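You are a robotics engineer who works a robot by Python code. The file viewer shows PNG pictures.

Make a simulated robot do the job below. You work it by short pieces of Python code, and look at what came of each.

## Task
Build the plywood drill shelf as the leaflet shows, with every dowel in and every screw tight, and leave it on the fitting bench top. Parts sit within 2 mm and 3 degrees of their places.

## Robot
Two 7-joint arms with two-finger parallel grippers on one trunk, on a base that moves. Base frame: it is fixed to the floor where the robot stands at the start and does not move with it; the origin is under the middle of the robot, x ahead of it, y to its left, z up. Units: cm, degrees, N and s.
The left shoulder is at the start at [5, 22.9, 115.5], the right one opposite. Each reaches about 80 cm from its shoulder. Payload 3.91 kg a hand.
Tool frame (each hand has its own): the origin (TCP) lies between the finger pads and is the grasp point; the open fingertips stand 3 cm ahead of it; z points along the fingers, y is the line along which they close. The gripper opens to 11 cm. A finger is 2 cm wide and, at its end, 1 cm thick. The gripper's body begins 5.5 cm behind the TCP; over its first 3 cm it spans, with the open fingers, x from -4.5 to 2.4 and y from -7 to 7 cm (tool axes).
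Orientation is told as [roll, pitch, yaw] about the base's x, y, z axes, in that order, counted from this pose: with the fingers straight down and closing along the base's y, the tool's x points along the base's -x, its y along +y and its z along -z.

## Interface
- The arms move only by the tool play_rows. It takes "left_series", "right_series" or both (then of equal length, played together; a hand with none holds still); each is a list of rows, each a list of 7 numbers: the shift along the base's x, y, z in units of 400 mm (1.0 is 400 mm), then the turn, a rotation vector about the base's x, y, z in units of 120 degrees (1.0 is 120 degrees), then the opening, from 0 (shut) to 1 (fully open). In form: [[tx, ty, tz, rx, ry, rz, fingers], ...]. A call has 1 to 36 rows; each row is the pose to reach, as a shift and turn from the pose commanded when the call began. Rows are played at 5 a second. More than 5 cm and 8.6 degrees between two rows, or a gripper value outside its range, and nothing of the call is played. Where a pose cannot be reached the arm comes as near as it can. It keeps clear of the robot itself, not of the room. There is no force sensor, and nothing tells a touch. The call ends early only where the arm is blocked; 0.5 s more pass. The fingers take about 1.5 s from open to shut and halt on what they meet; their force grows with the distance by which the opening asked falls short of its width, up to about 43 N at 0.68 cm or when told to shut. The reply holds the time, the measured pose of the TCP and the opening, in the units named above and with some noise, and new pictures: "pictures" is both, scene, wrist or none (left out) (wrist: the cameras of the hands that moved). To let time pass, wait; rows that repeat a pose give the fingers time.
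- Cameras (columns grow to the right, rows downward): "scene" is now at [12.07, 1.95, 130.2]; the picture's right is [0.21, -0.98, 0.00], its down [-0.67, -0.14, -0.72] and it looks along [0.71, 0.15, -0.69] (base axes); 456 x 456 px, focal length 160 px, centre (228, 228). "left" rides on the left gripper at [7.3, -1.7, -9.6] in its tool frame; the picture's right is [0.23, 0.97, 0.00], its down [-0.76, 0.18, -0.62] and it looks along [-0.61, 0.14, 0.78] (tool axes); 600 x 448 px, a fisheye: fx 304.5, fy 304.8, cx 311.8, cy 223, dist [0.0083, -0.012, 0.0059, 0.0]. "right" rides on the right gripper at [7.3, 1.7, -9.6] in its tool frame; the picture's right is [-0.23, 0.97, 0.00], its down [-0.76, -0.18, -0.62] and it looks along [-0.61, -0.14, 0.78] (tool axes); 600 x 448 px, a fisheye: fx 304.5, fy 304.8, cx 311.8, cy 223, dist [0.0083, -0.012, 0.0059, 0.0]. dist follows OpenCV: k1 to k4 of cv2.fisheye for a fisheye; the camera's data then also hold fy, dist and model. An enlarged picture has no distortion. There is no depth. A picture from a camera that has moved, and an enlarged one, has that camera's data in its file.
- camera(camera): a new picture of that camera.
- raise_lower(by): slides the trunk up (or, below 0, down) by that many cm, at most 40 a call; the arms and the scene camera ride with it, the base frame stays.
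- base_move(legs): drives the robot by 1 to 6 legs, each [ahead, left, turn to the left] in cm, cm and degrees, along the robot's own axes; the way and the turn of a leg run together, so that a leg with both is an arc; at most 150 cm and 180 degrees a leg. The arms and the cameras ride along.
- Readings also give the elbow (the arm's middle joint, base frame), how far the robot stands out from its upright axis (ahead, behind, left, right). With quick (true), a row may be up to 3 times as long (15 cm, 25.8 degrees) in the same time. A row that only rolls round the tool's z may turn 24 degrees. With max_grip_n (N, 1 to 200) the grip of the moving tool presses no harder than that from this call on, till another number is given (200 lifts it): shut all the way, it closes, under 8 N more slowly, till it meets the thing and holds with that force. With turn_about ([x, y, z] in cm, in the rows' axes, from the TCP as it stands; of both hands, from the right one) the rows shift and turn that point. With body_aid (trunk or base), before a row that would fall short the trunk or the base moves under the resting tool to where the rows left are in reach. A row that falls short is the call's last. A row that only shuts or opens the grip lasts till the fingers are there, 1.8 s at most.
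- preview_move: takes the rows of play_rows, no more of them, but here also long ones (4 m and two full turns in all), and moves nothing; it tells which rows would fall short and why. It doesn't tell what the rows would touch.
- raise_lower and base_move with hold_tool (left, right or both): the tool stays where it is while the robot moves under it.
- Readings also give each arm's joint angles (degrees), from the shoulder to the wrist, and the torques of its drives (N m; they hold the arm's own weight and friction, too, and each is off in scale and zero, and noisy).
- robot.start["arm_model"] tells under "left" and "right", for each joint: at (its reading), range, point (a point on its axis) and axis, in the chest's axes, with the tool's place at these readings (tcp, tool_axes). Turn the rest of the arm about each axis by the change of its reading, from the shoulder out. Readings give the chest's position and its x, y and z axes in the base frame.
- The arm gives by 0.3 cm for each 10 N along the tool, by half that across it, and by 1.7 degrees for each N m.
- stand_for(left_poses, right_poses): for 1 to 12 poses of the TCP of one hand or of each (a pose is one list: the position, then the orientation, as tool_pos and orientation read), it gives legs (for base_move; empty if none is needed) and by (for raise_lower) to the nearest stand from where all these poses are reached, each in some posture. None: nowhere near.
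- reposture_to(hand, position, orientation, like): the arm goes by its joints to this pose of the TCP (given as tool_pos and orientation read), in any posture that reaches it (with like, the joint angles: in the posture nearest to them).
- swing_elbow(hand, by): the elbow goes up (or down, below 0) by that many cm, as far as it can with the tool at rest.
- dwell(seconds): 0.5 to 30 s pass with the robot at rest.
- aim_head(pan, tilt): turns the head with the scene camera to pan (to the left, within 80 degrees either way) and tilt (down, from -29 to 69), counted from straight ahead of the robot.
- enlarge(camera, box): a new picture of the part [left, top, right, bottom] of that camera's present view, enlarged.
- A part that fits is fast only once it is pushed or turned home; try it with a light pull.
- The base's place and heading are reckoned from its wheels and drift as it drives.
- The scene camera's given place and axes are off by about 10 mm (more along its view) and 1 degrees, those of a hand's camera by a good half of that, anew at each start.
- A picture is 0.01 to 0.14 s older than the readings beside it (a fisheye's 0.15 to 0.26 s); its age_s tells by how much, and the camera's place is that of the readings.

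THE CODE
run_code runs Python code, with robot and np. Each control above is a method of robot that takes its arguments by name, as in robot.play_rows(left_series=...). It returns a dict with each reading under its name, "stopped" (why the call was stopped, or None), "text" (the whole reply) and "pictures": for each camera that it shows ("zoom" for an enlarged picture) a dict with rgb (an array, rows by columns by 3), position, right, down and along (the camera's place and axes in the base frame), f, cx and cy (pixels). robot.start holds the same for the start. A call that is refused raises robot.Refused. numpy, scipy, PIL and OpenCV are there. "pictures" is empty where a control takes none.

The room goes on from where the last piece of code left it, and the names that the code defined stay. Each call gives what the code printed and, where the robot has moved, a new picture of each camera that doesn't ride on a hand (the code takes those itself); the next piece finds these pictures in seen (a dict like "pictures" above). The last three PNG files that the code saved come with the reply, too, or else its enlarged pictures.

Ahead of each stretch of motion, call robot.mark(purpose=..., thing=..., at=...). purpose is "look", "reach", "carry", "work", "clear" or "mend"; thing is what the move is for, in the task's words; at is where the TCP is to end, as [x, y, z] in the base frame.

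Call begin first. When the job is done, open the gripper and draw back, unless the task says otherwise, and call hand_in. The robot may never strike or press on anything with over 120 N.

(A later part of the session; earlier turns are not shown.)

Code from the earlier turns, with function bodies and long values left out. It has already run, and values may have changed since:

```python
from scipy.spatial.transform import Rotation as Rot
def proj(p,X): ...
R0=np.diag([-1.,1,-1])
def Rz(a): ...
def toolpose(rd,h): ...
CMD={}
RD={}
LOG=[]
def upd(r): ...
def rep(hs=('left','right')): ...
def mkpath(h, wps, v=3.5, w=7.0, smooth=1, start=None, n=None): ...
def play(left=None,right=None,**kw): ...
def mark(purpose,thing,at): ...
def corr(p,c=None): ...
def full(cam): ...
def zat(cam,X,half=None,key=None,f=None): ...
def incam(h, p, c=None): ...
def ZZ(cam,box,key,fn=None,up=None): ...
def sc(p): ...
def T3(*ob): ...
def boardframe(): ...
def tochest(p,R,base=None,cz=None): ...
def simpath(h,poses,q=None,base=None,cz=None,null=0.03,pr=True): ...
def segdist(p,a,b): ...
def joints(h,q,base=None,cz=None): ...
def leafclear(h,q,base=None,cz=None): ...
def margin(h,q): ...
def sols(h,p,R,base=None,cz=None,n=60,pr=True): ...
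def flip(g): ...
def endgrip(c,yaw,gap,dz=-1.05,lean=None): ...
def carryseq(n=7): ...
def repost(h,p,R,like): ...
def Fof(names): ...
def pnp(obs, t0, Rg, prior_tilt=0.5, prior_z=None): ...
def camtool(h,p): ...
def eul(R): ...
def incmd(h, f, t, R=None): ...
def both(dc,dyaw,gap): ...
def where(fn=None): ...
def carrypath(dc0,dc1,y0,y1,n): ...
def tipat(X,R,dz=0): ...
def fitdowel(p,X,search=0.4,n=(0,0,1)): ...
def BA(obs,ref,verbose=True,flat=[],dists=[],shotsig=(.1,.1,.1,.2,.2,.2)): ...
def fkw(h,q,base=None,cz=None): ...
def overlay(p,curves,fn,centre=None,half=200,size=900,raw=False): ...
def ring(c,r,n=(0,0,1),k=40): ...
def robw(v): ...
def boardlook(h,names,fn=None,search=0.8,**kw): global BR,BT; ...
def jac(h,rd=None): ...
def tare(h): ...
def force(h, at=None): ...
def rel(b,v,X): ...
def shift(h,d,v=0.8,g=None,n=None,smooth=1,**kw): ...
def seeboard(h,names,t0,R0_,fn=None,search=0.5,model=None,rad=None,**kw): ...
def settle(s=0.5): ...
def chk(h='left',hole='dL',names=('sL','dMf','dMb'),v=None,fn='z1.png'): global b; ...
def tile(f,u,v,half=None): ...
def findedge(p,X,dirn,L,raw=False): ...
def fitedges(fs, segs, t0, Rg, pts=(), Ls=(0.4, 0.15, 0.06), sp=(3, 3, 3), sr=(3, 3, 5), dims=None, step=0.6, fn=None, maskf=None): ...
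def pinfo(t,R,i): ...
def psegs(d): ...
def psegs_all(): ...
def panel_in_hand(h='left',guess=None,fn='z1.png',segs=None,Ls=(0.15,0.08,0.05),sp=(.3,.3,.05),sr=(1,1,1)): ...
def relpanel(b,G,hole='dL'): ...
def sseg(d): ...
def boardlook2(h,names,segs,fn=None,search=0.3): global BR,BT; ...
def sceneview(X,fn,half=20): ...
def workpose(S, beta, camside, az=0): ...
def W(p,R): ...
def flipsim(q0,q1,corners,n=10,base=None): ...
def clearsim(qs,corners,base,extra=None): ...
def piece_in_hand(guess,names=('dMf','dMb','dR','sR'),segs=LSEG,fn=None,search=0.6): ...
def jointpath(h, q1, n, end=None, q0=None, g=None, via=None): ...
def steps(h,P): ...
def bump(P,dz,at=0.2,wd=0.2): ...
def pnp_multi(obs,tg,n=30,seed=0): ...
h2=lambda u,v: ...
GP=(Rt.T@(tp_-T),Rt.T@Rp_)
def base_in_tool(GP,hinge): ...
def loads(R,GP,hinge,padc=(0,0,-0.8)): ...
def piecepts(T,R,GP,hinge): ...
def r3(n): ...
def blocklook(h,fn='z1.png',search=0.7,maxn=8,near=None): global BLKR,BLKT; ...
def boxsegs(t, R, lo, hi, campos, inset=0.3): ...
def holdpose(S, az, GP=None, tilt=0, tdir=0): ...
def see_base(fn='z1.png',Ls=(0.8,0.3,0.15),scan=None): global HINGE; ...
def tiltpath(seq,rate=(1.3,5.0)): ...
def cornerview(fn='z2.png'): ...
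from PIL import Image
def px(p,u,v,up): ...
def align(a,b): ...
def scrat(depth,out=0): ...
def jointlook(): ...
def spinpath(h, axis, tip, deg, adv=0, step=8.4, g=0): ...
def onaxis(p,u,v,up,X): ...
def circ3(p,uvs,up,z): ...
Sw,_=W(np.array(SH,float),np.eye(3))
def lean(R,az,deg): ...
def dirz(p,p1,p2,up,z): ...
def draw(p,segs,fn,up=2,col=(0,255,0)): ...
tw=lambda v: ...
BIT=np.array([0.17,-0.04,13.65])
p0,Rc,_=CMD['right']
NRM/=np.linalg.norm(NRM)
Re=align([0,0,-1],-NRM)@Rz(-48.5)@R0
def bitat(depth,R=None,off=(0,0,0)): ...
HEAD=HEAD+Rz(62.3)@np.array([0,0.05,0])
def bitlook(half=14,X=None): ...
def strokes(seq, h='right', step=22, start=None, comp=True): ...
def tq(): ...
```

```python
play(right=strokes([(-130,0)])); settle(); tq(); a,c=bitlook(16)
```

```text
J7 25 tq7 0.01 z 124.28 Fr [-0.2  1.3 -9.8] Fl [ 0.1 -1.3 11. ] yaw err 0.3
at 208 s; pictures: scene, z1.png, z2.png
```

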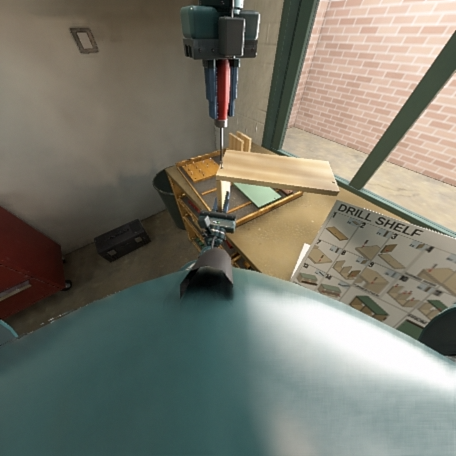

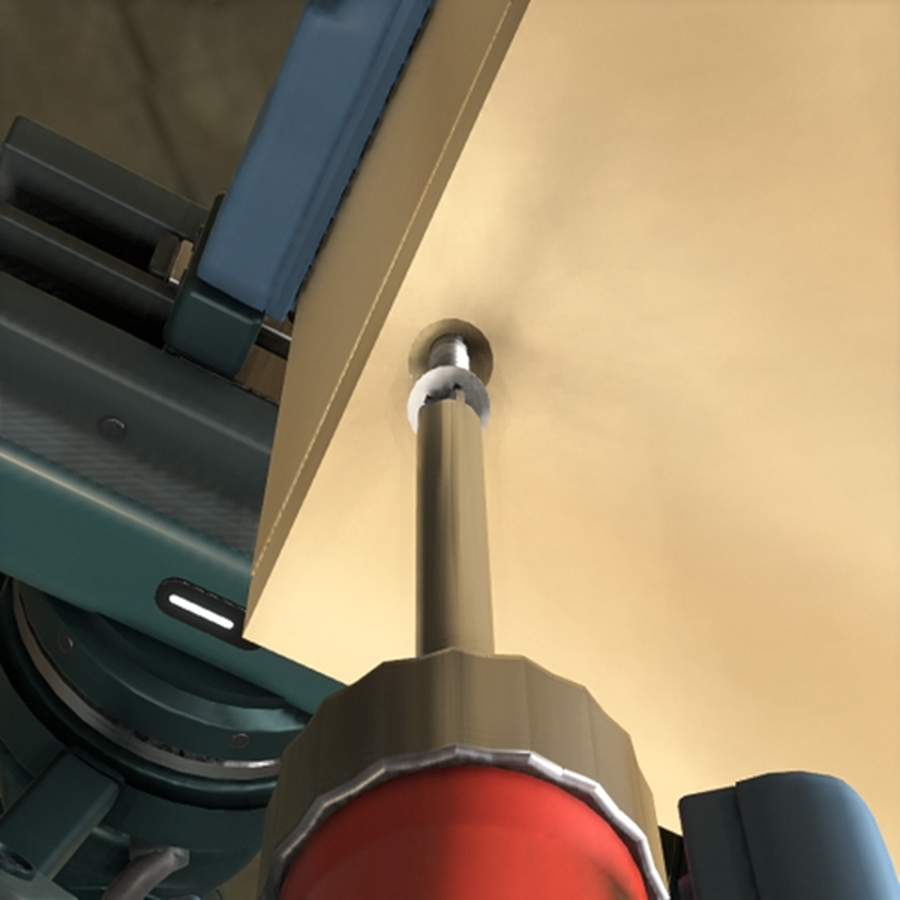

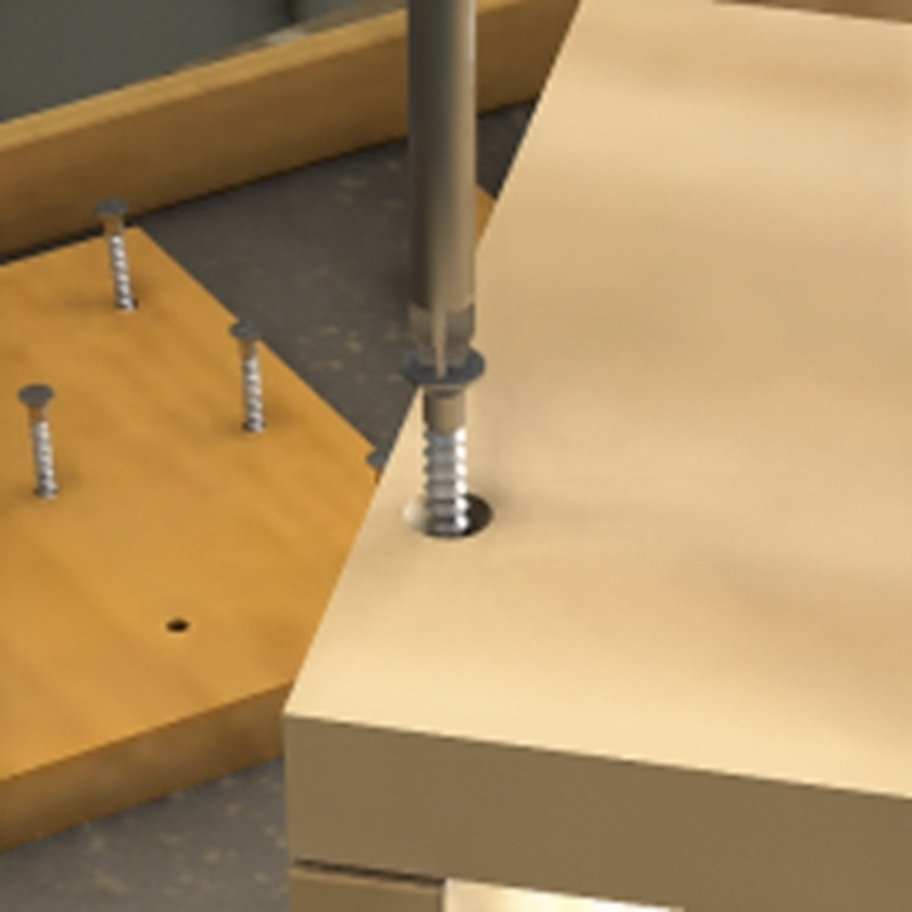

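```python
play(right=strokes([(-165,0),(286,0.17),(-286,0),(286,0.17),(-286,0),(286,0.17)],step=23.9)); settle(); rep(('right',)); tq(); a,c=bitlook(16)
```

```text
t 222.7 stopped None base [26.41, -46.34, 62.3] chest z 120.43
right [ 49.22  -1.62 123.89] [0.1, -1.7, 148.5] w 2.68 err [ 0.08 -0.12  0.59] [0.07 0.33 0.  ] 
    q [134.1, -1.7, -125.4, 58.0, -33.9, 88.9, 138.8] elbow [57.25, -30.65, 141.08]
J7 139 tq7 0.21 z 123.89 Fr [  1.1   1.3 -10.6] Fl [-1.1 -1.  12.3] yaw err -0.0
at 223 s; pictures: scene, z1.png, z2.png
```

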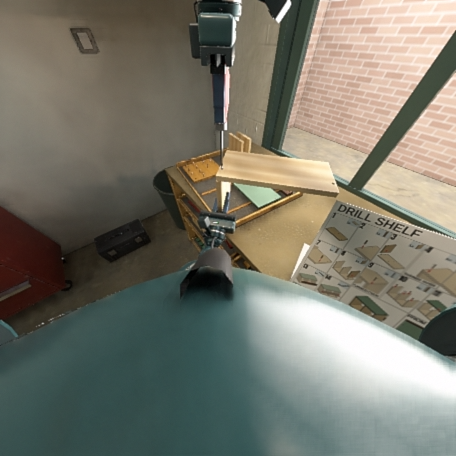

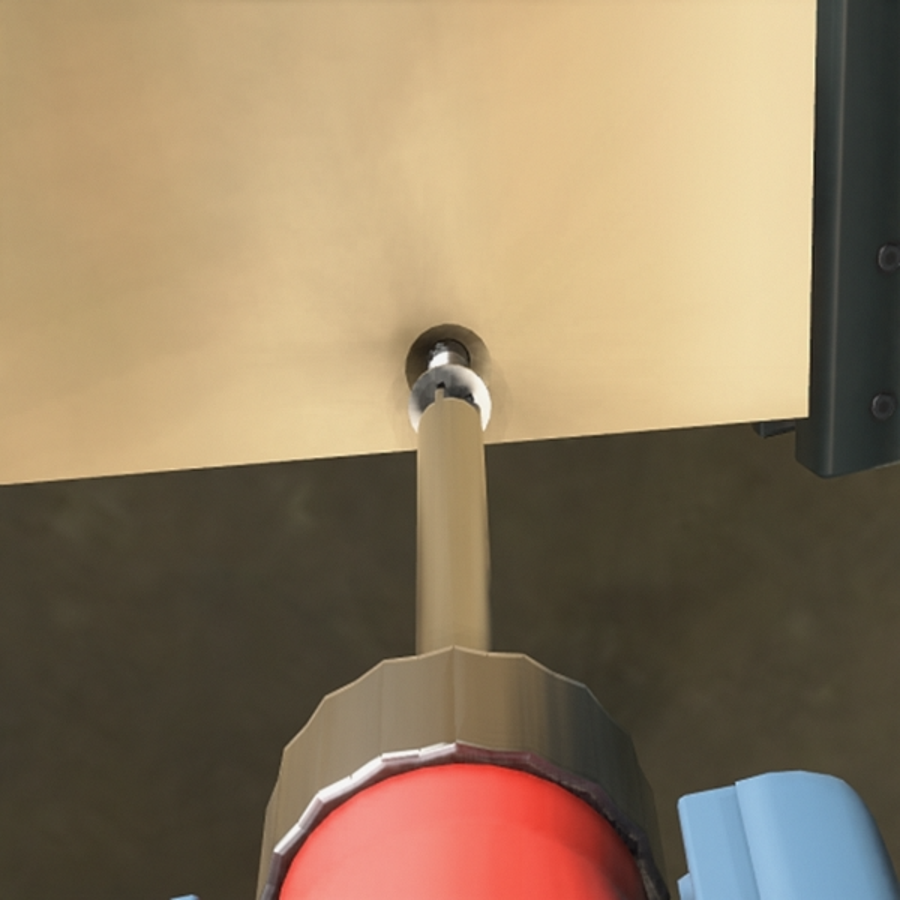

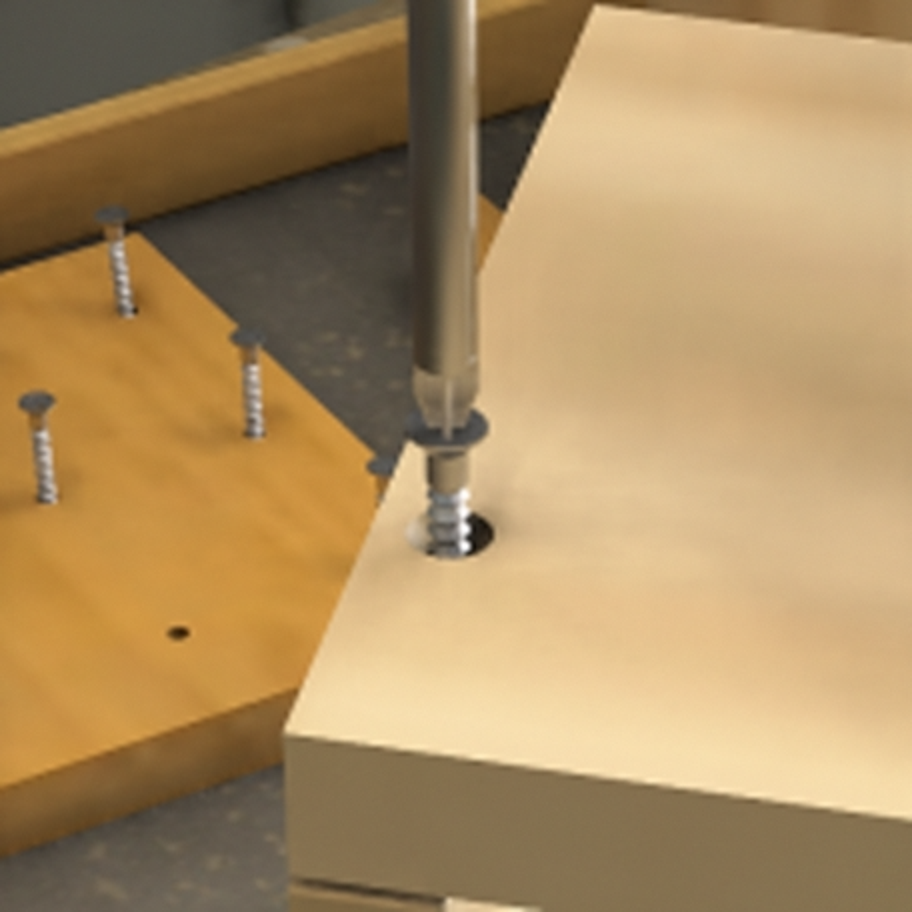

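```python
play(right=strokes([(-286,0),(286,0.165)]*6,step=23.9)); settle(); rep(); tq(); a,c=bitlook(16)
```

```text
t 254.0 stopped None base [26.4, -46.34, 62.3] chest z 120.4
left [49.07 -0.92 97.63] [-177.6, 69.9, 52.4] w 1.46 err [-0.1  -0.03 -0.32] [-0.  -0.  -0.4] 
    q [12.2, 9.7, -47.8, 93.8, -101.4, -37.6, -71.8] elbow [8.81, -22.41, 90.84]
right [ 49.14  -1.58 123.11] [-0.1, -1.5, 149.0] w 2.68 err [ 0.03 -0.1   0.8 ] [0.13 0.05 0.5 ] 
    q [132.3, -0.3, -122.3, 59.6, -37.6, 88.5, 140.3] elbow [58.5, -30.84, 140.83]
J7 140 tq7 0.38 z 123.11 Fr [  0.9   1.5 -12.1] Fl [-1.4 -1.4 14.1] yaw err -0.5
at 254 s; pictures: scene, z1.png, z2.png
```

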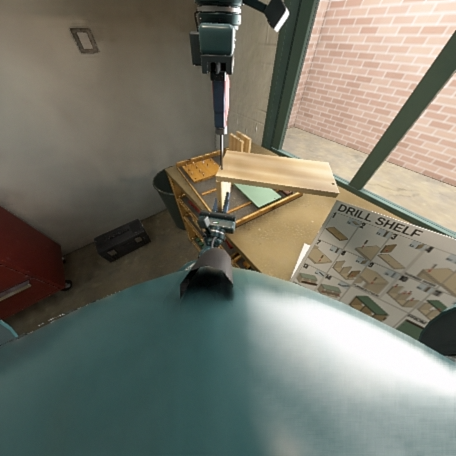

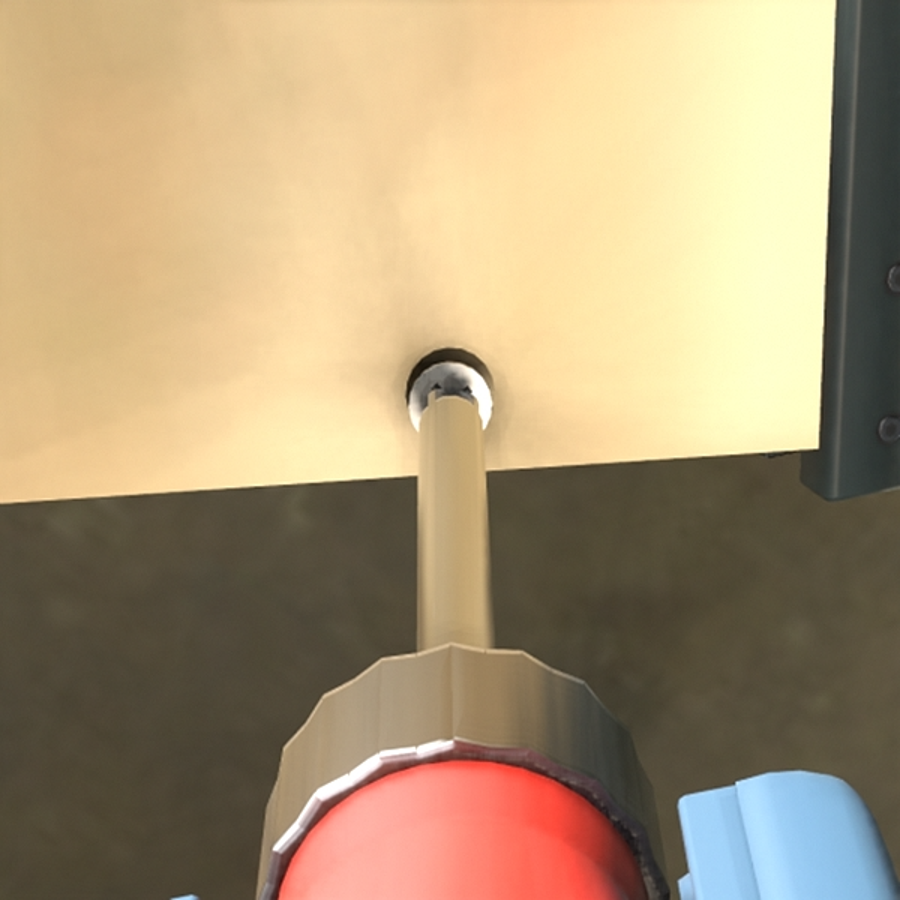

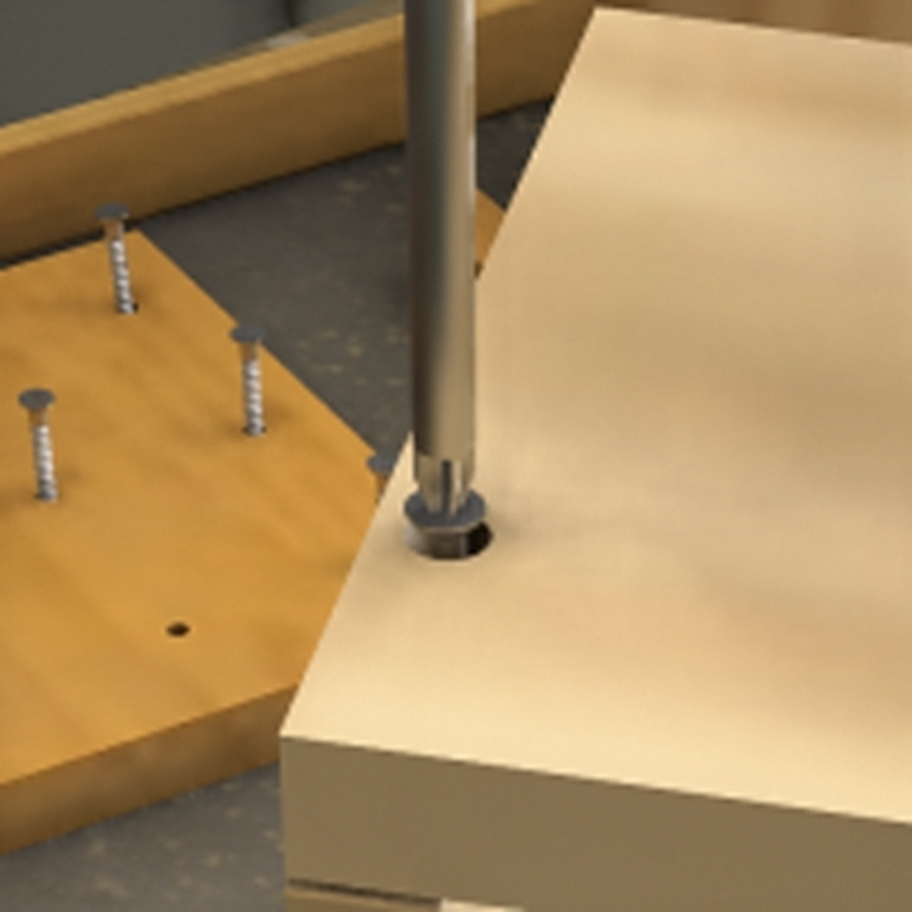

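```python
play(right=strokes([(-286,0),(286,0.2),(-286,0.1)],step=23.9)); tq(); t0=RD['right_joint torques'][6]
for k in range(3):
    play(right=strokes([(95,0.08)],step=23.9)); tq()
    if RD['right_joint torques'][6]>0.58: break
settle(); tq(); a,c=bitlook(16)
```

```text
J7 -134 tq7 0.01 z 122.62 Fr [ -0.9  -0.1 -13.3] Fl [-0.1 -1.7 16.7] yaw err 0.1
J7 -41 tq7 0.55 z 122.57 Fr [ -0.4   0.9 -15.9] Fl [-2.  -2.  17.5] yaw err -0.6
J7 51 tq7 0.57 z 122.6 Fr [  0.1   1.9 -15.3] Fl [-1.9 -1.6 18. ] yaw err -0.7
J7 140 tq7 0.64 z 122.59 Fr [  1.1   1.2 -14.3] Fl [-1.1 -0.6 16.7] yaw err -0.9
J7 140 tq7 0.44 z 122.56 Fr [  1.2   0.9 -15. ] Fl [-1.7 -1.1 17.4] yaw err -0.6
at 266 s; pictures: scene, z1.png, z2.png
```

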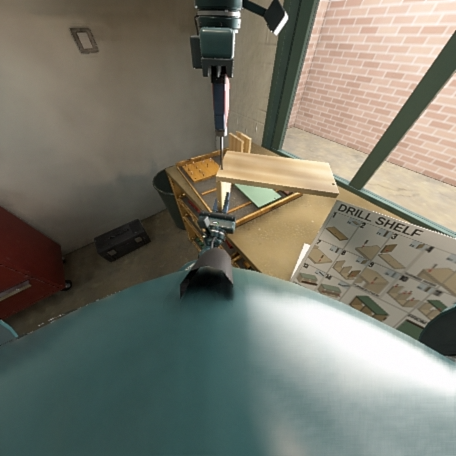

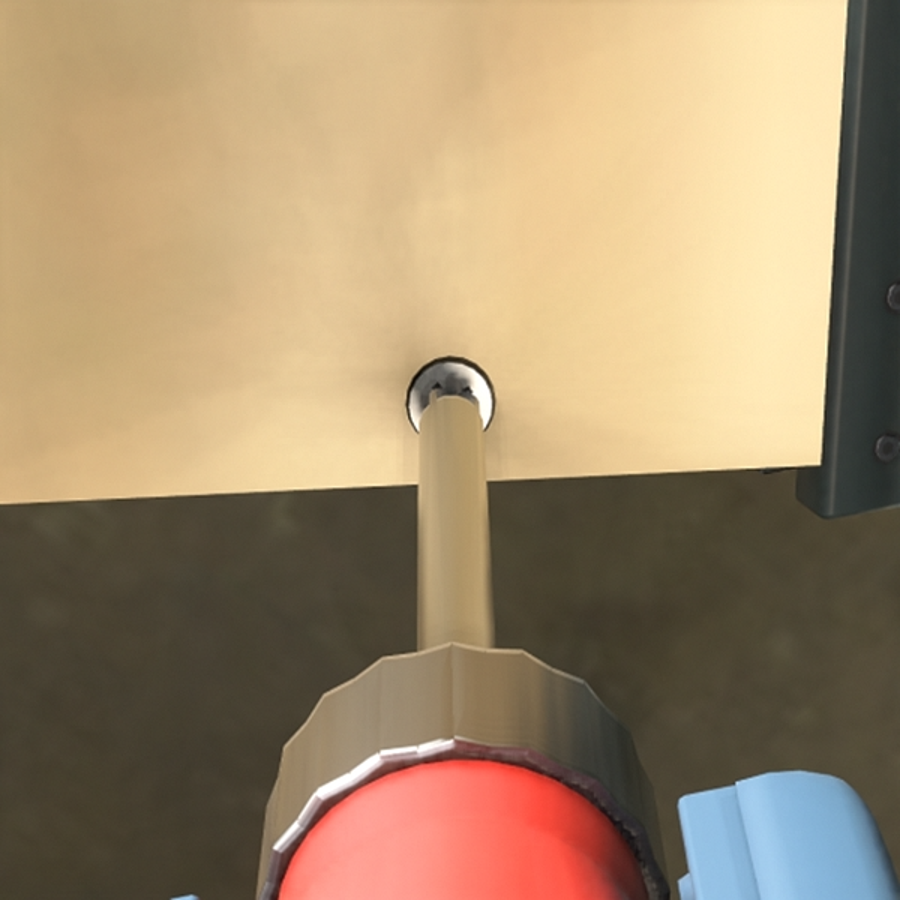

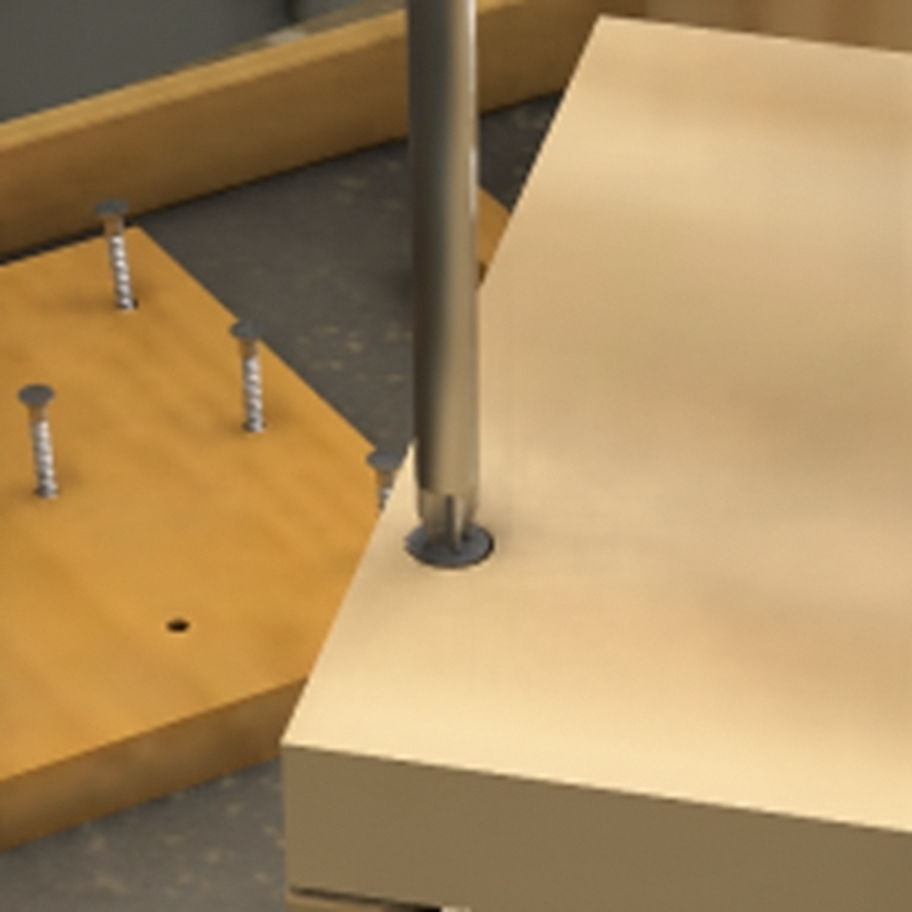

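```python
play(right=strokes([(-238,0.1)],step=23.9)); tq()
ims=[]
def gapview(): 
    fs=full('scene'); u,v=proj(corr(fs),Sw+[0.3,0,-2.0])[0]; return ZZ('scene',[u-16,v-12,u+12,v+16],'s1')['rgb']
ims.append(gapview())
for k in range(4):
    play(right=strokes([(30,0.02)],step=15.1)); tq(); t1=RD['right_joint torques'][6]; settle(); tq(); ims.append(gapview())
    if RD['right_joint torques'][6]>0.7: break
Image.fromarray(np.hstack([im[:,60:330] for im in ims])).save('z1.png')
```

```text
J7 -87 tq7 -0.04 z 122.48 Fr [ -0.5   1.  -16. ] Fl [-0.4 -2.4 18.4] yaw err 0.3
J7 -58 tq7 0.64 z 122.35 Fr [ -0.4   1.8 -16.1] Fl [-1.7 -2.  18.3] yaw err -1.0
J7 -58 tq7 0.5 z 122.37 Fr [ -0.4   1.4 -16. ] Fl [-2.  -2.5 18.6] yaw err -0.9
J7 -29 tq7 0.53 z 122.33 Fr [ -0.3   1.7 -16.9] Fl [-2.3 -2.3 19.2] yaw err -1.0
J7 -29 tq7 0.46 z 122.33 Fr [ -0.2   1.4 -16.8] Fl [-1.5 -1.8 19.2] yaw err -0.9
J7 0 tq7 0.56 z 122.42 Fr [ -0.    2.1 -15.9] Fl [-2.6 -3.  19.5] yaw err -0.9
J7 1 tq7 0.5 z 122.45 Fr [  0.    2.  -16.3] Fl [-1.6 -2.6 18.9] yaw err -0.7
J7 29 tq7 0.6 z 122.4 Fr [ -0.2   2.1 -16.5] Fl [-1.2 -2.5 19.6] yaw err -0.8
J7 29 tq7 0.63 z 122.41 Fr [ -0.2   2.1 -16.9] Fl [-2.4 -2.9 19.3] yaw err -0.7
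at 274 s; pictures: scene, z1.png
```

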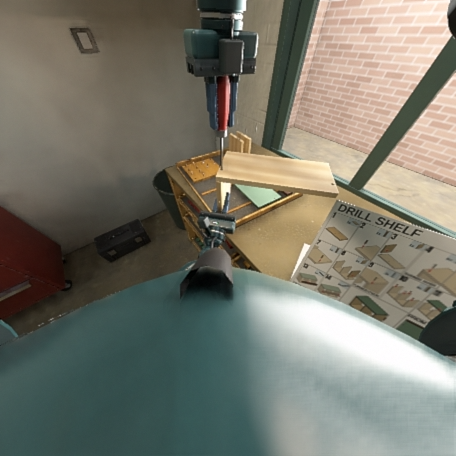

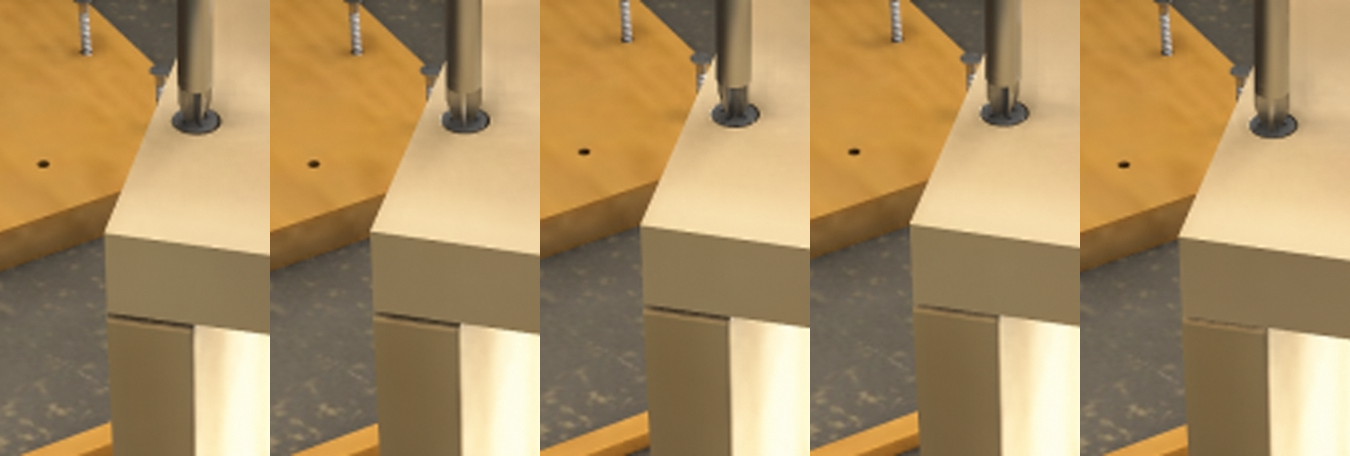

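```python
ims=[]
for k in range(4):
    play(right=strokes([(20,0.02)],step=10.1)); tq(); settle(); tq(); ims.append(gapview())
    if RD['right_joint torques'][6]>0.78: break
Image.fromarray(np.hstack([im[:,60:330] for im in ims])).save('z1.png')
a=ZZ('right',[266,90,366,190],'r1','z2.png',1.5); rep()
```

```text
J7 48 tq7 0.55 z 122.41 Fr [  0.9   0.9 -15.7] Fl [-2.1 -1.3 18.8] yaw err -1.0
J7 48 tq7 0.53 z 122.42 Fr [  0.4   1.7 -15.8] Fl [-1.8 -2.4 18.7] yaw err -0.7
J7 68 tq7 0.6 z 122.37 Fr [  0.5   1.  -16. ] Fl [-2.6 -2.7 19. ] yaw err -0.8
J7 68 tq7 0.5 z 122.33 Fr [  0.5   2.  -16.6] Fl [-2.7 -3.  19.8] yaw err -0.7
J7 87 tq7 0.57 z 122.31 Fr [  0.9   1.2 -16.1] Fl [-2.8 -1.9 18.6] yaw err -1.0
J7 87 tq7 0.5 z 122.29 Fr [  0.7   1.1 -16. ] Fl [-1.7 -1.  18.6] yaw err -1.0
J7 105 tq7 0.67 z 122.46 Fr [  1.1   0.8 -16.5] Fl [-2.9 -1.6 18.5] yaw err -1.1
J7 105 tq7 0.52 z 122.46 Fr [  0.8   1.2 -16. ] Fl [-1.8 -1.1 18.9] yaw err -1.1
t 279.3 stopped None base [26.41, -46.34, 62.3] chest z 120.46
left [49.12 -0.92 97.43] [-177.1, 70.2, 52.4] w 1.46 err [-0.05 -0.03 -0.52] [-0.13  0.32 -0.87] 
    q [12.2, 10.0, -47.9, 93.7, -101.6, -37.5, -71.4] elbow [8.39, -22.76, 90.72]
right [ 49.11  -1.74 122.46] [-1.2, -1.2, -171.4] w 2.68 err [ 0.01 -0.15  0.95] [0.3  0.17 1.09] 
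    q [128.2, 2.5, -114.3, 61.3, -45.9, 90.5, 105.0] elbow [60.1, -30.08, 139.0]
at 279 s; pictures: scene, z1.png, z2.png
```

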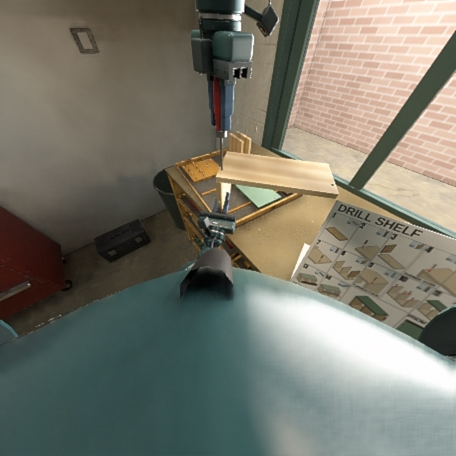

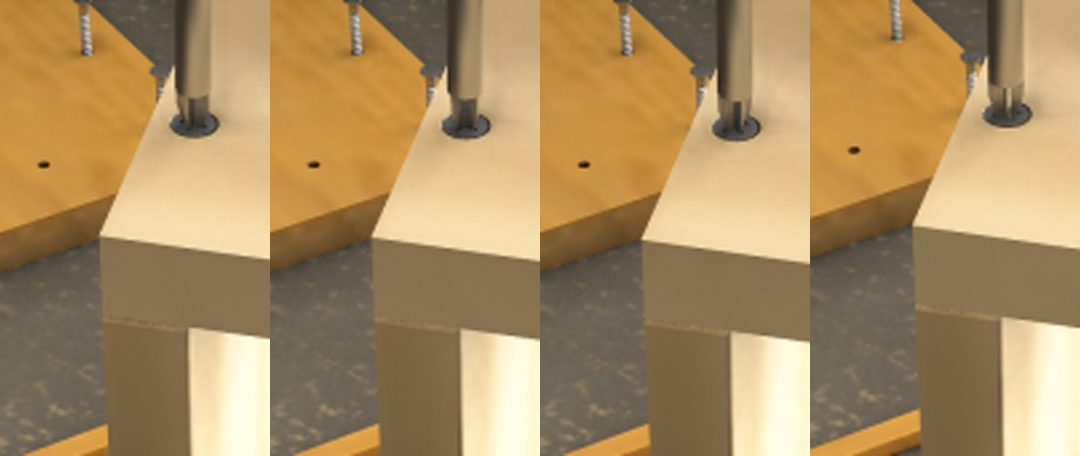

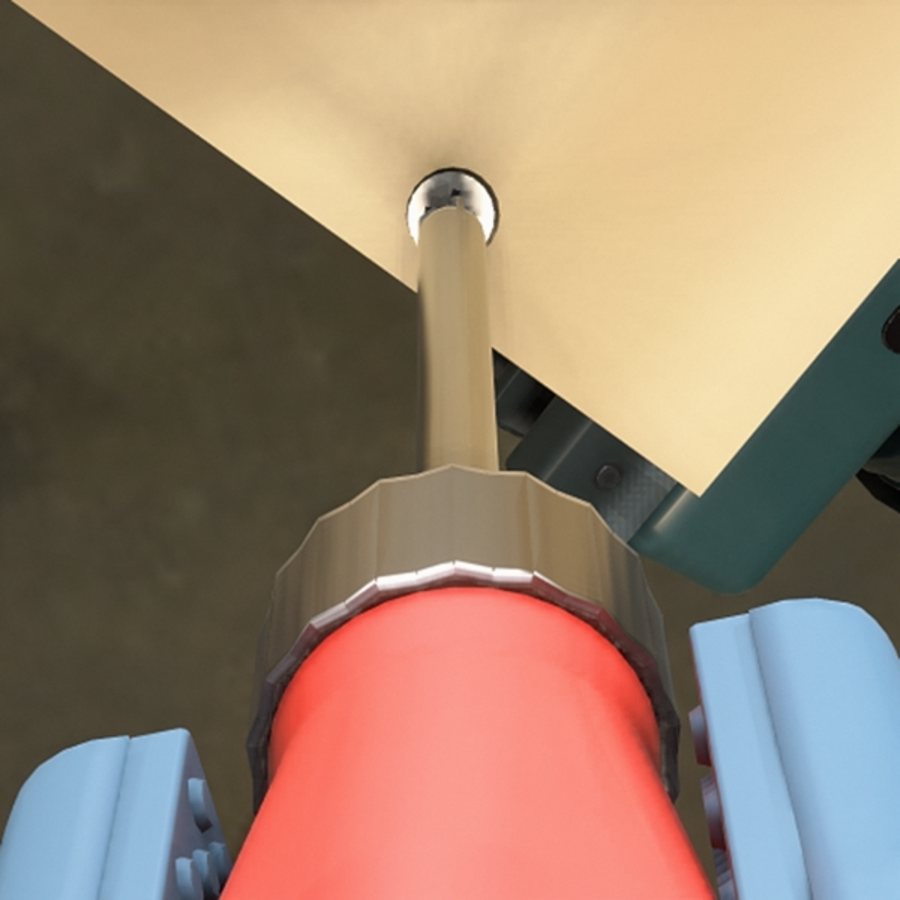

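```python
ims=[]
for k in range(2):
    play(right=strokes([(18,0.02)],step=9.1)); tq(); settle(); tq(); ims.append(sceneview(Sw+[0.3,0,-0.5],None,half=7)['rgb'])
    if RD['right_joint torques'][6]>0.78: break
Image.fromarray(np.hstack(ims)).save('z1.png')
a=ZZ('right',[301,99,331,129],'r1','z2.png',1.5); rep()
```

```text
J7 122 tq7 0.72 z 122.42 Fr [  1.1   1.2 -16.6] Fl [-3.5 -1.5 19.1] yaw err -1.0
J7 122 tq7 0.66 z 122.42 Fr [  1.3   1.2 -16.6] Fl [-3.  -1.9 19.1] yaw err -1.0
J7 139 tq7 0.51 z 122.39 Fr [  1.6   0.5 -16.1] Fl [-2.  -1.2 19.2] yaw err -1.0
J7 139 tq7 0.69 z 122.39 Fr [  1.2   0.8 -16.8] Fl [-2.8 -1.1 19.8] yaw err -1.0
t 281.8 stopped None base [26.4, -46.34, 62.3] chest z 120.46
left [49.1  -0.95 97.4 ] [-177.1, 70.1, 52.4] w 1.46 err [-0.07 -0.06 -0.55] [-0.06  0.26 -0.87] 
    q [12.2, 10.2, -48.1, 93.6, -101.8, -37.5, -71.1] elbow [8.27, -22.37, 90.48]
right [ 49.09  -1.75 122.39] [-0.5, -1.6, 152.5] w 2.68 err [-0.01 -0.27  0.92] [ 0.47 -0.    0.99] 
    q [130.9, 1.1, -119.7, 61.4, -40.8, 88.1, 138.7] elbow [59.25, -30.79, 139.93]
at 282 s; pictures: scene, z1.png, z2.png
```

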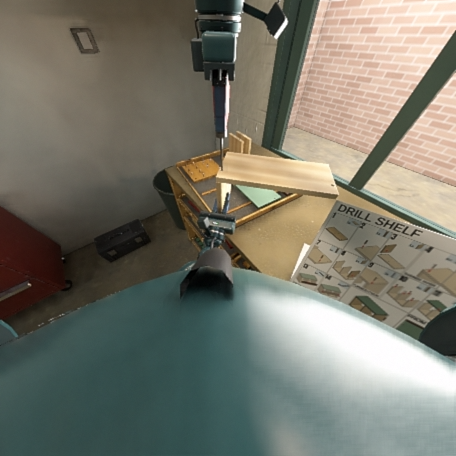

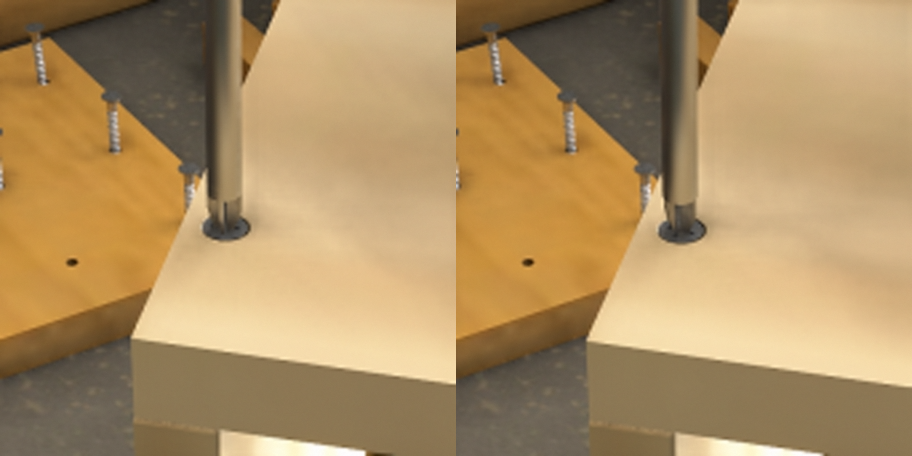

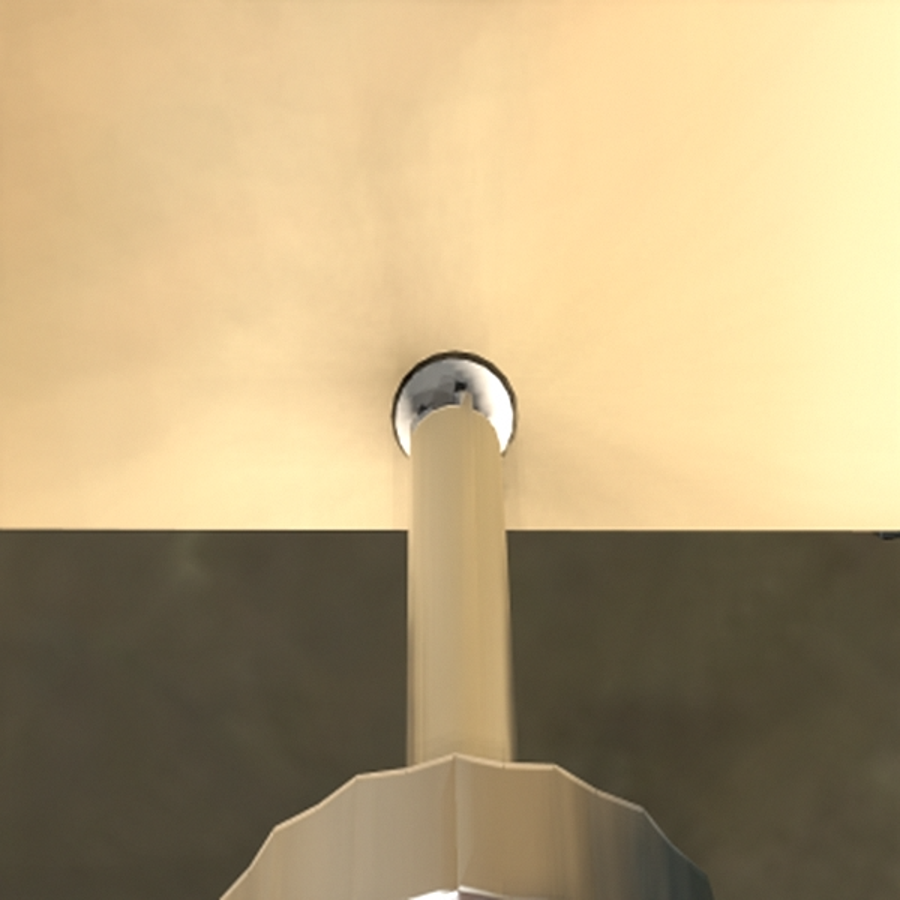

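```python
fl=full('left'); Tl,Rl=camtool('left',fl); X=Tl+Rl@(GP[0]+GP[1]@[7,14.25,0]); print(proj(corr(fl),X))
Image.fromarray(fl['rgb']).resize((1200,896),Image.LANCZOS).save('z1.png')
p=zat('left',X,f=fl); Image.fromarray(p['rgb']).resize((1000,1000),Image.BICUBIC).save('z2.png')
for L in LOG[-40:]:
    if 'right_joint torques' in L: print(L['time'],L['right_joint angles'][6],L['right_joint torques'][6],L['left_orientation'],L['left_joint torques'][5:])
```

```text
[[ 411.302 -103.635]]
202.6 -15.4 0.07 [-177.7, 70.0, 52.8] [-1.34, 0.42]
203.1 -15.4 0.04 [-177.7, 70.0, 52.7] [-1.32, 0.37]
205.3 146.5 0.19 [-177.7, 70.1, 52.5] [-1.54, 0.34]
205.8 146.5 0.15 [-177.7, 70.0, 52.6] [-1.54, 0.31]
207.4 25.4 -0.01 [-177.7, 70.0, 52.8] [-1.4, 0.39]
207.9 25.3 0.01 [-177.8, 70.0, 52.7] [-1.41, 0.38]
215.1 -65.7 0.16 [-177.9, 70.1, 52.5] [-1.48, 0.25]
222.2 138.7 0.33 [-177.6, 70.0, 52.5] [-1.76, 0.25]
222.7 138.8 0.21 [-177.5, 70.0, 52.5] [-1.8, 0.32]
230.4 -134.1 -0.03 [-177.5, 69.9, 52.9] [-1.58, 0.33]
238.2 139.8 0.34 [-177.6, 70.0, 52.2] [-1.9, 0.28]
245.8 -133.5 0.05 [-177.9, 70.0, 52.6] [-1.68, 0.38]
253.4 140.2 0.44 [-177.5, 69.9, 52.4] [-2.13, 0.27]
254.0 140.3 0.38 [-177.6, 69.9, 52.4] [-1.92, 0.3]
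261.6 -133.5 0.01 [-177.2, 70.0, 53.3] [-1.75, 0.39]
263.0 -41.1 0.55 [-177.6, 70.1, 52.1] [-2.17, 0.28]
264.2 51.4 0.57 [-177.8, 70.2, 51.9] [-2.25, 0.19]
265.4 140.1 0.64 [-177.2, 70.0, 52.5] [-2.13, 0.21]
265.9 140.4 0.44 [-177.2, 70.1, 52.5] [-2.28, 0.26]
268.5 -87.0 -0.04 [-177.4, 70.1, 53.1] [-1.91, 0.37]
269.4 -58.3 0.64 [-177.5, 70.3, 52.2] [-2.17, 0.16]
269.9 -58.2 0.5 [-177.5, 70.2, 52.3] [-2.16, 0.28]
270.6 -29.3 0.53 [-177.6, 70.2, 52.2] [-2.31, 0.27]
271.2 -29.2 0.46 [-177.6, 70.2, 52.2] [-2.27, 0.23]
272.1 0.4 0.56 [-177.5, 70.3, 52.2] [-2.28, 0.26]
272.6 0.7 0.5 [-177.7, 70.3, 52.1] [-2.21, 0.16]
273.7 29.2 0.6 [-177.6, 70.2, 52.2] [-2.08, 0.16]
274.2 29.3 0.63 [-177.8, 70.1, 52.0] [-2.32, 0.11]
275.0 48.2 0.55 [-177.1, 70.2, 52.6] [-2.34, 0.33]
275.5 48.5 0.53 [-177.6, 70.2, 52.2] [-2.24, 0.21]
276.2 67.6 0.6 [-177.5, 70.2, 52.3] [-2.44, 0.19]
276.7 67.8 0.5 [-177.4, 70.3, 52.5] [-2.37, 0.22]
277.5 86.7 0.57 [-177.1, 70.3, 52.6] [-2.42, 0.32]
278.0 86.9 0.5 [-177.3, 70.2, 52.4] [-2.3, 0.28]
278.8 105.0 0.67 [-177.1, 70.1, 52.5] [-2.6, 0.23]
279.3 105.0 0.52 [-177.1, 70.2, 52.4] [-2.35, 0.22]
280.0 121.8 0.72 [-177.0, 70.2, 52.4] [-2.62, 0.27]
280.5 121.9 0.66 [-177.0, 70.2, 52.5] [-2.56, 0.23]
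281.3 138.7 0.51 [-177.0, 70.2, 52.5] [-2.56, 0.35]
281.8 138.7 0.69 [-177.1, 70.1, 52.4] [-2.57, 0.28]
at 282 s; pictures: z1.png, z2.png
```

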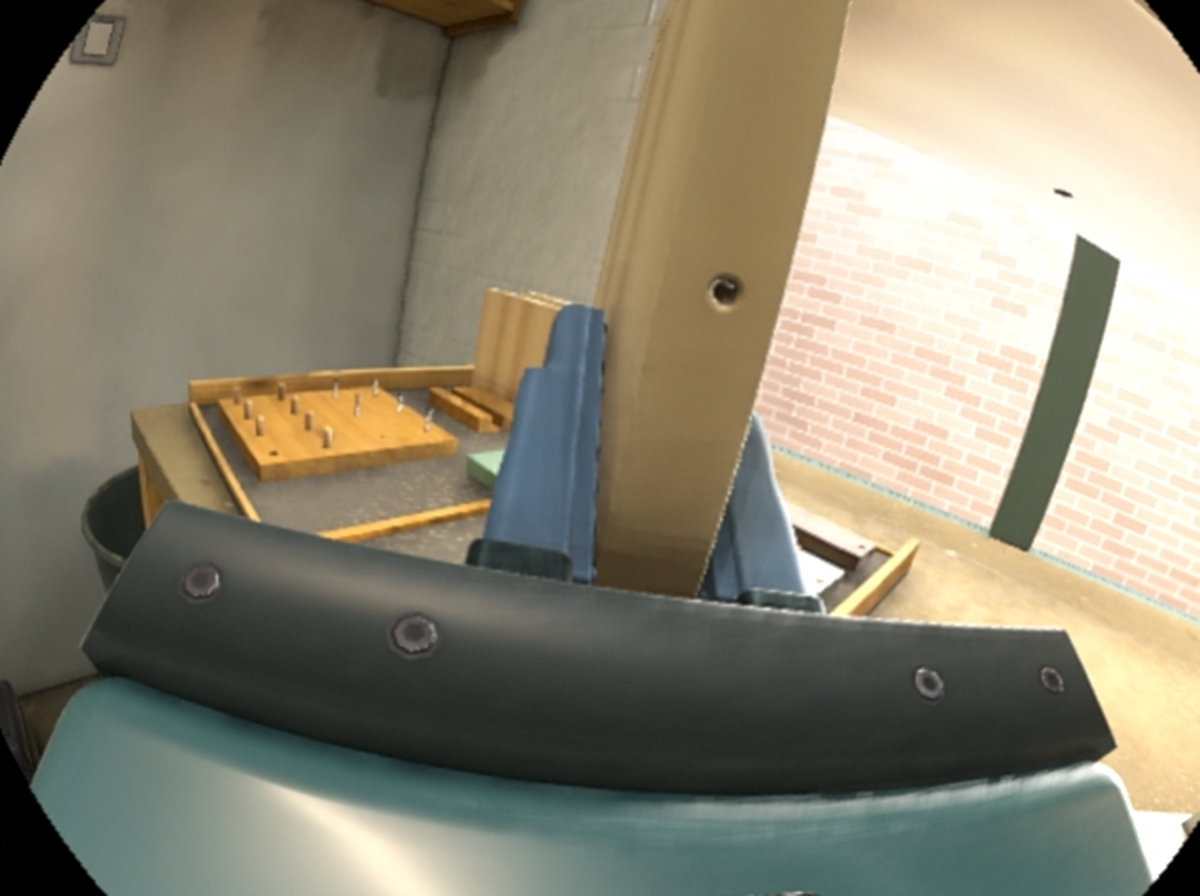

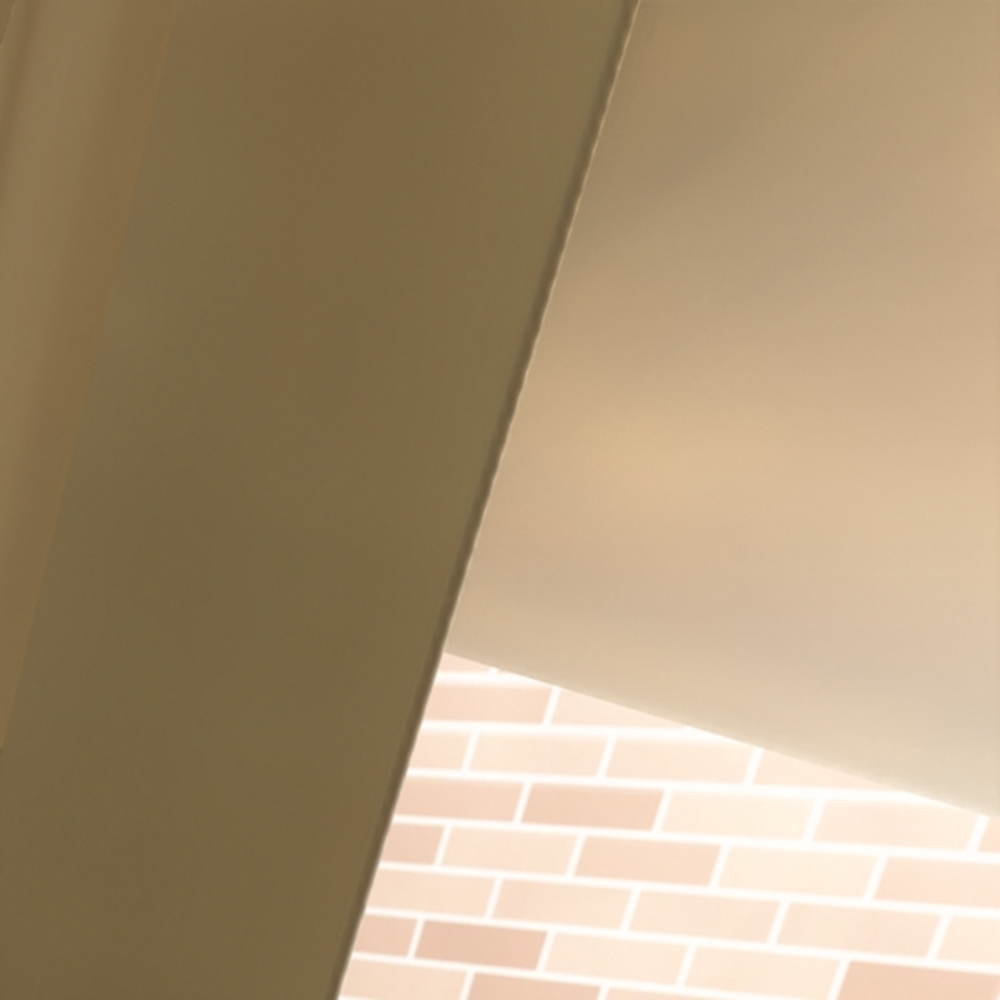

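```python
play(right=strokes([(-165,0.0),(15,0.02)],step=23.9)); tq()
ims=[]
def tqm(n=6):
    v=[]; 
    for i in range(n):
        r=robot.camera(camera='right')
        if 'right_joint torques' in r: v.append(r['right_joint torques'][6])
    return v
print(tqm(2))
for k in range(5):
    play(right=strokes([(15,0.01)],step=8)); tq(); settle(); tq(); ims.append(sceneview(Sw+[0.3,0,-0.9],None,half=7)['rgb'][:,100:370])
    if min(LOG[-1]['right_joint torques'][6],LOG[-2]['right_joint torques'][6])>0.76: break
Image.fromarray(np.hstack(ims)).save('z1.png')
a=ZZ('right',[301,99,331,129],'r1','z2.png',1.5); rep()
```

```text
J7 -4 tq7 0.66 z 122.25 Fr [  0.    1.4 -16.3] Fl [-1.6 -1.  19.6] yaw err -1.2
[]
J7 11 tq7 0.78 z 122.23 Fr [  0.3   1.5 -16. ] Fl [-2.3 -0.6 18.3] yaw err -1.1
J7 12 tq7 0.78 z 122.26 Fr [ -0.1   1.  -14.6] Fl [-1.7 -0.9 17.2] yaw err -0.9
t 285.3 stopped None base [26.4, -46.34, 62.3] chest z 120.61
left [49.17 -0.91 97.51] [-177.4, 70.1, 52.3] w 1.5 err [ 0.   -0.02 -0.44] [-0.12  0.18 -0.69] 
    q [12.2, 10.1, -48.1, 93.6, -101.8, -37.6, -71.0] elbow [8.4, -22.61, 90.55]
right [ 49.26  -1.89 122.26] [-0.8, 1.5, -72.6] w 2.67 err [-0.09 -0.21  0.83] [0.48 0.02 0.91] 
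    q [120.3, 5.7, -99.8, 62.6, -59.7, 96.6, 11.5] elbow [62.36, -29.18, 135.97]
at 285 s; pictures: scene, z1.png, z2.png
```

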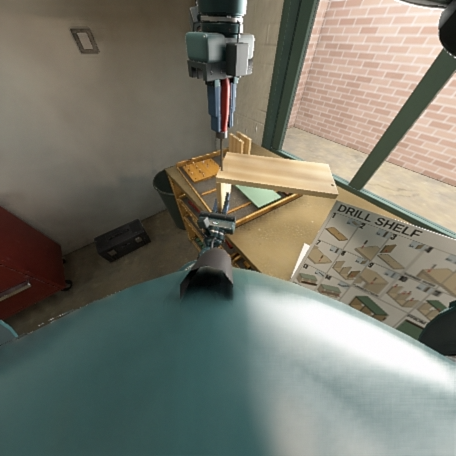

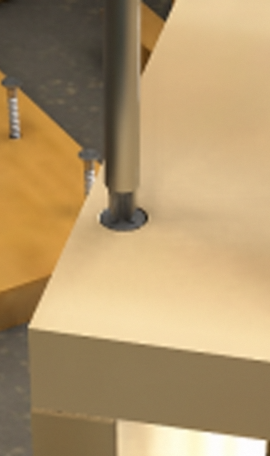

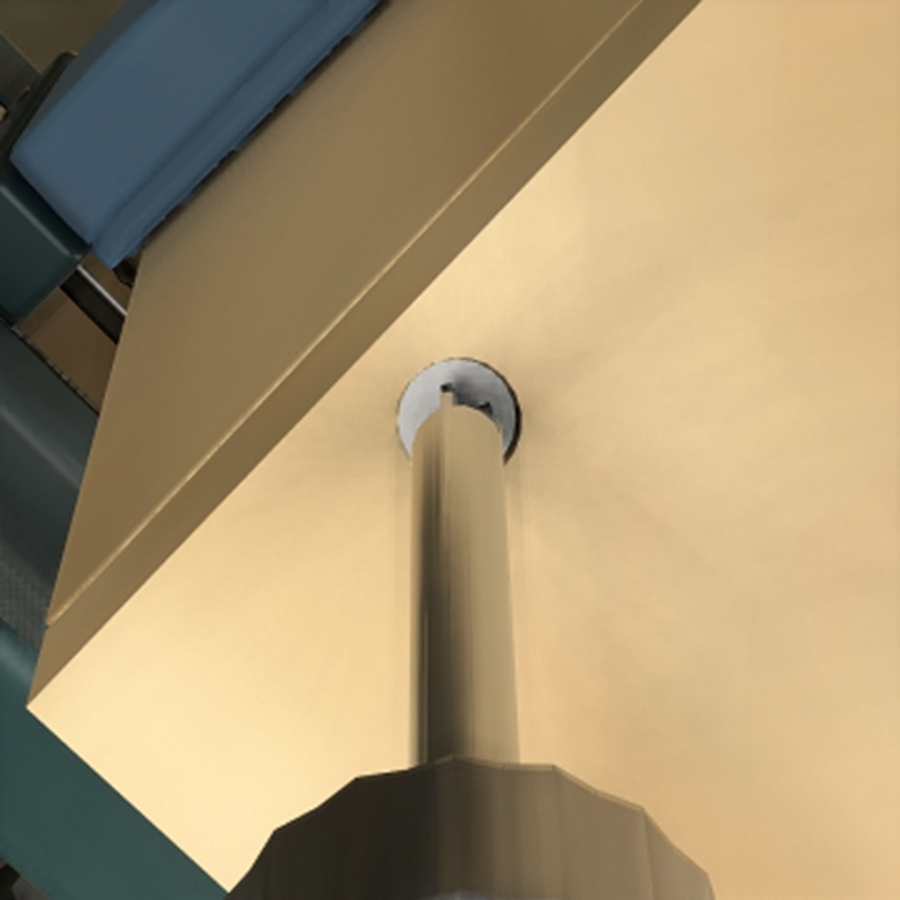

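```python
fl2=full('left')
A=fl['rgb'][0:300,250:450]; B=fl2['rgb'][0:300,250:450]
Image.fromarray(np.hstack([A,B])).resize((1200,900),Image.BICUBIC).save('z1.png')
c=sceneview(Sw+[0.3,0,-1.2],'z2.png',half=10)
```

```text
at 285 s; pictures: z1.png, z2.png
```

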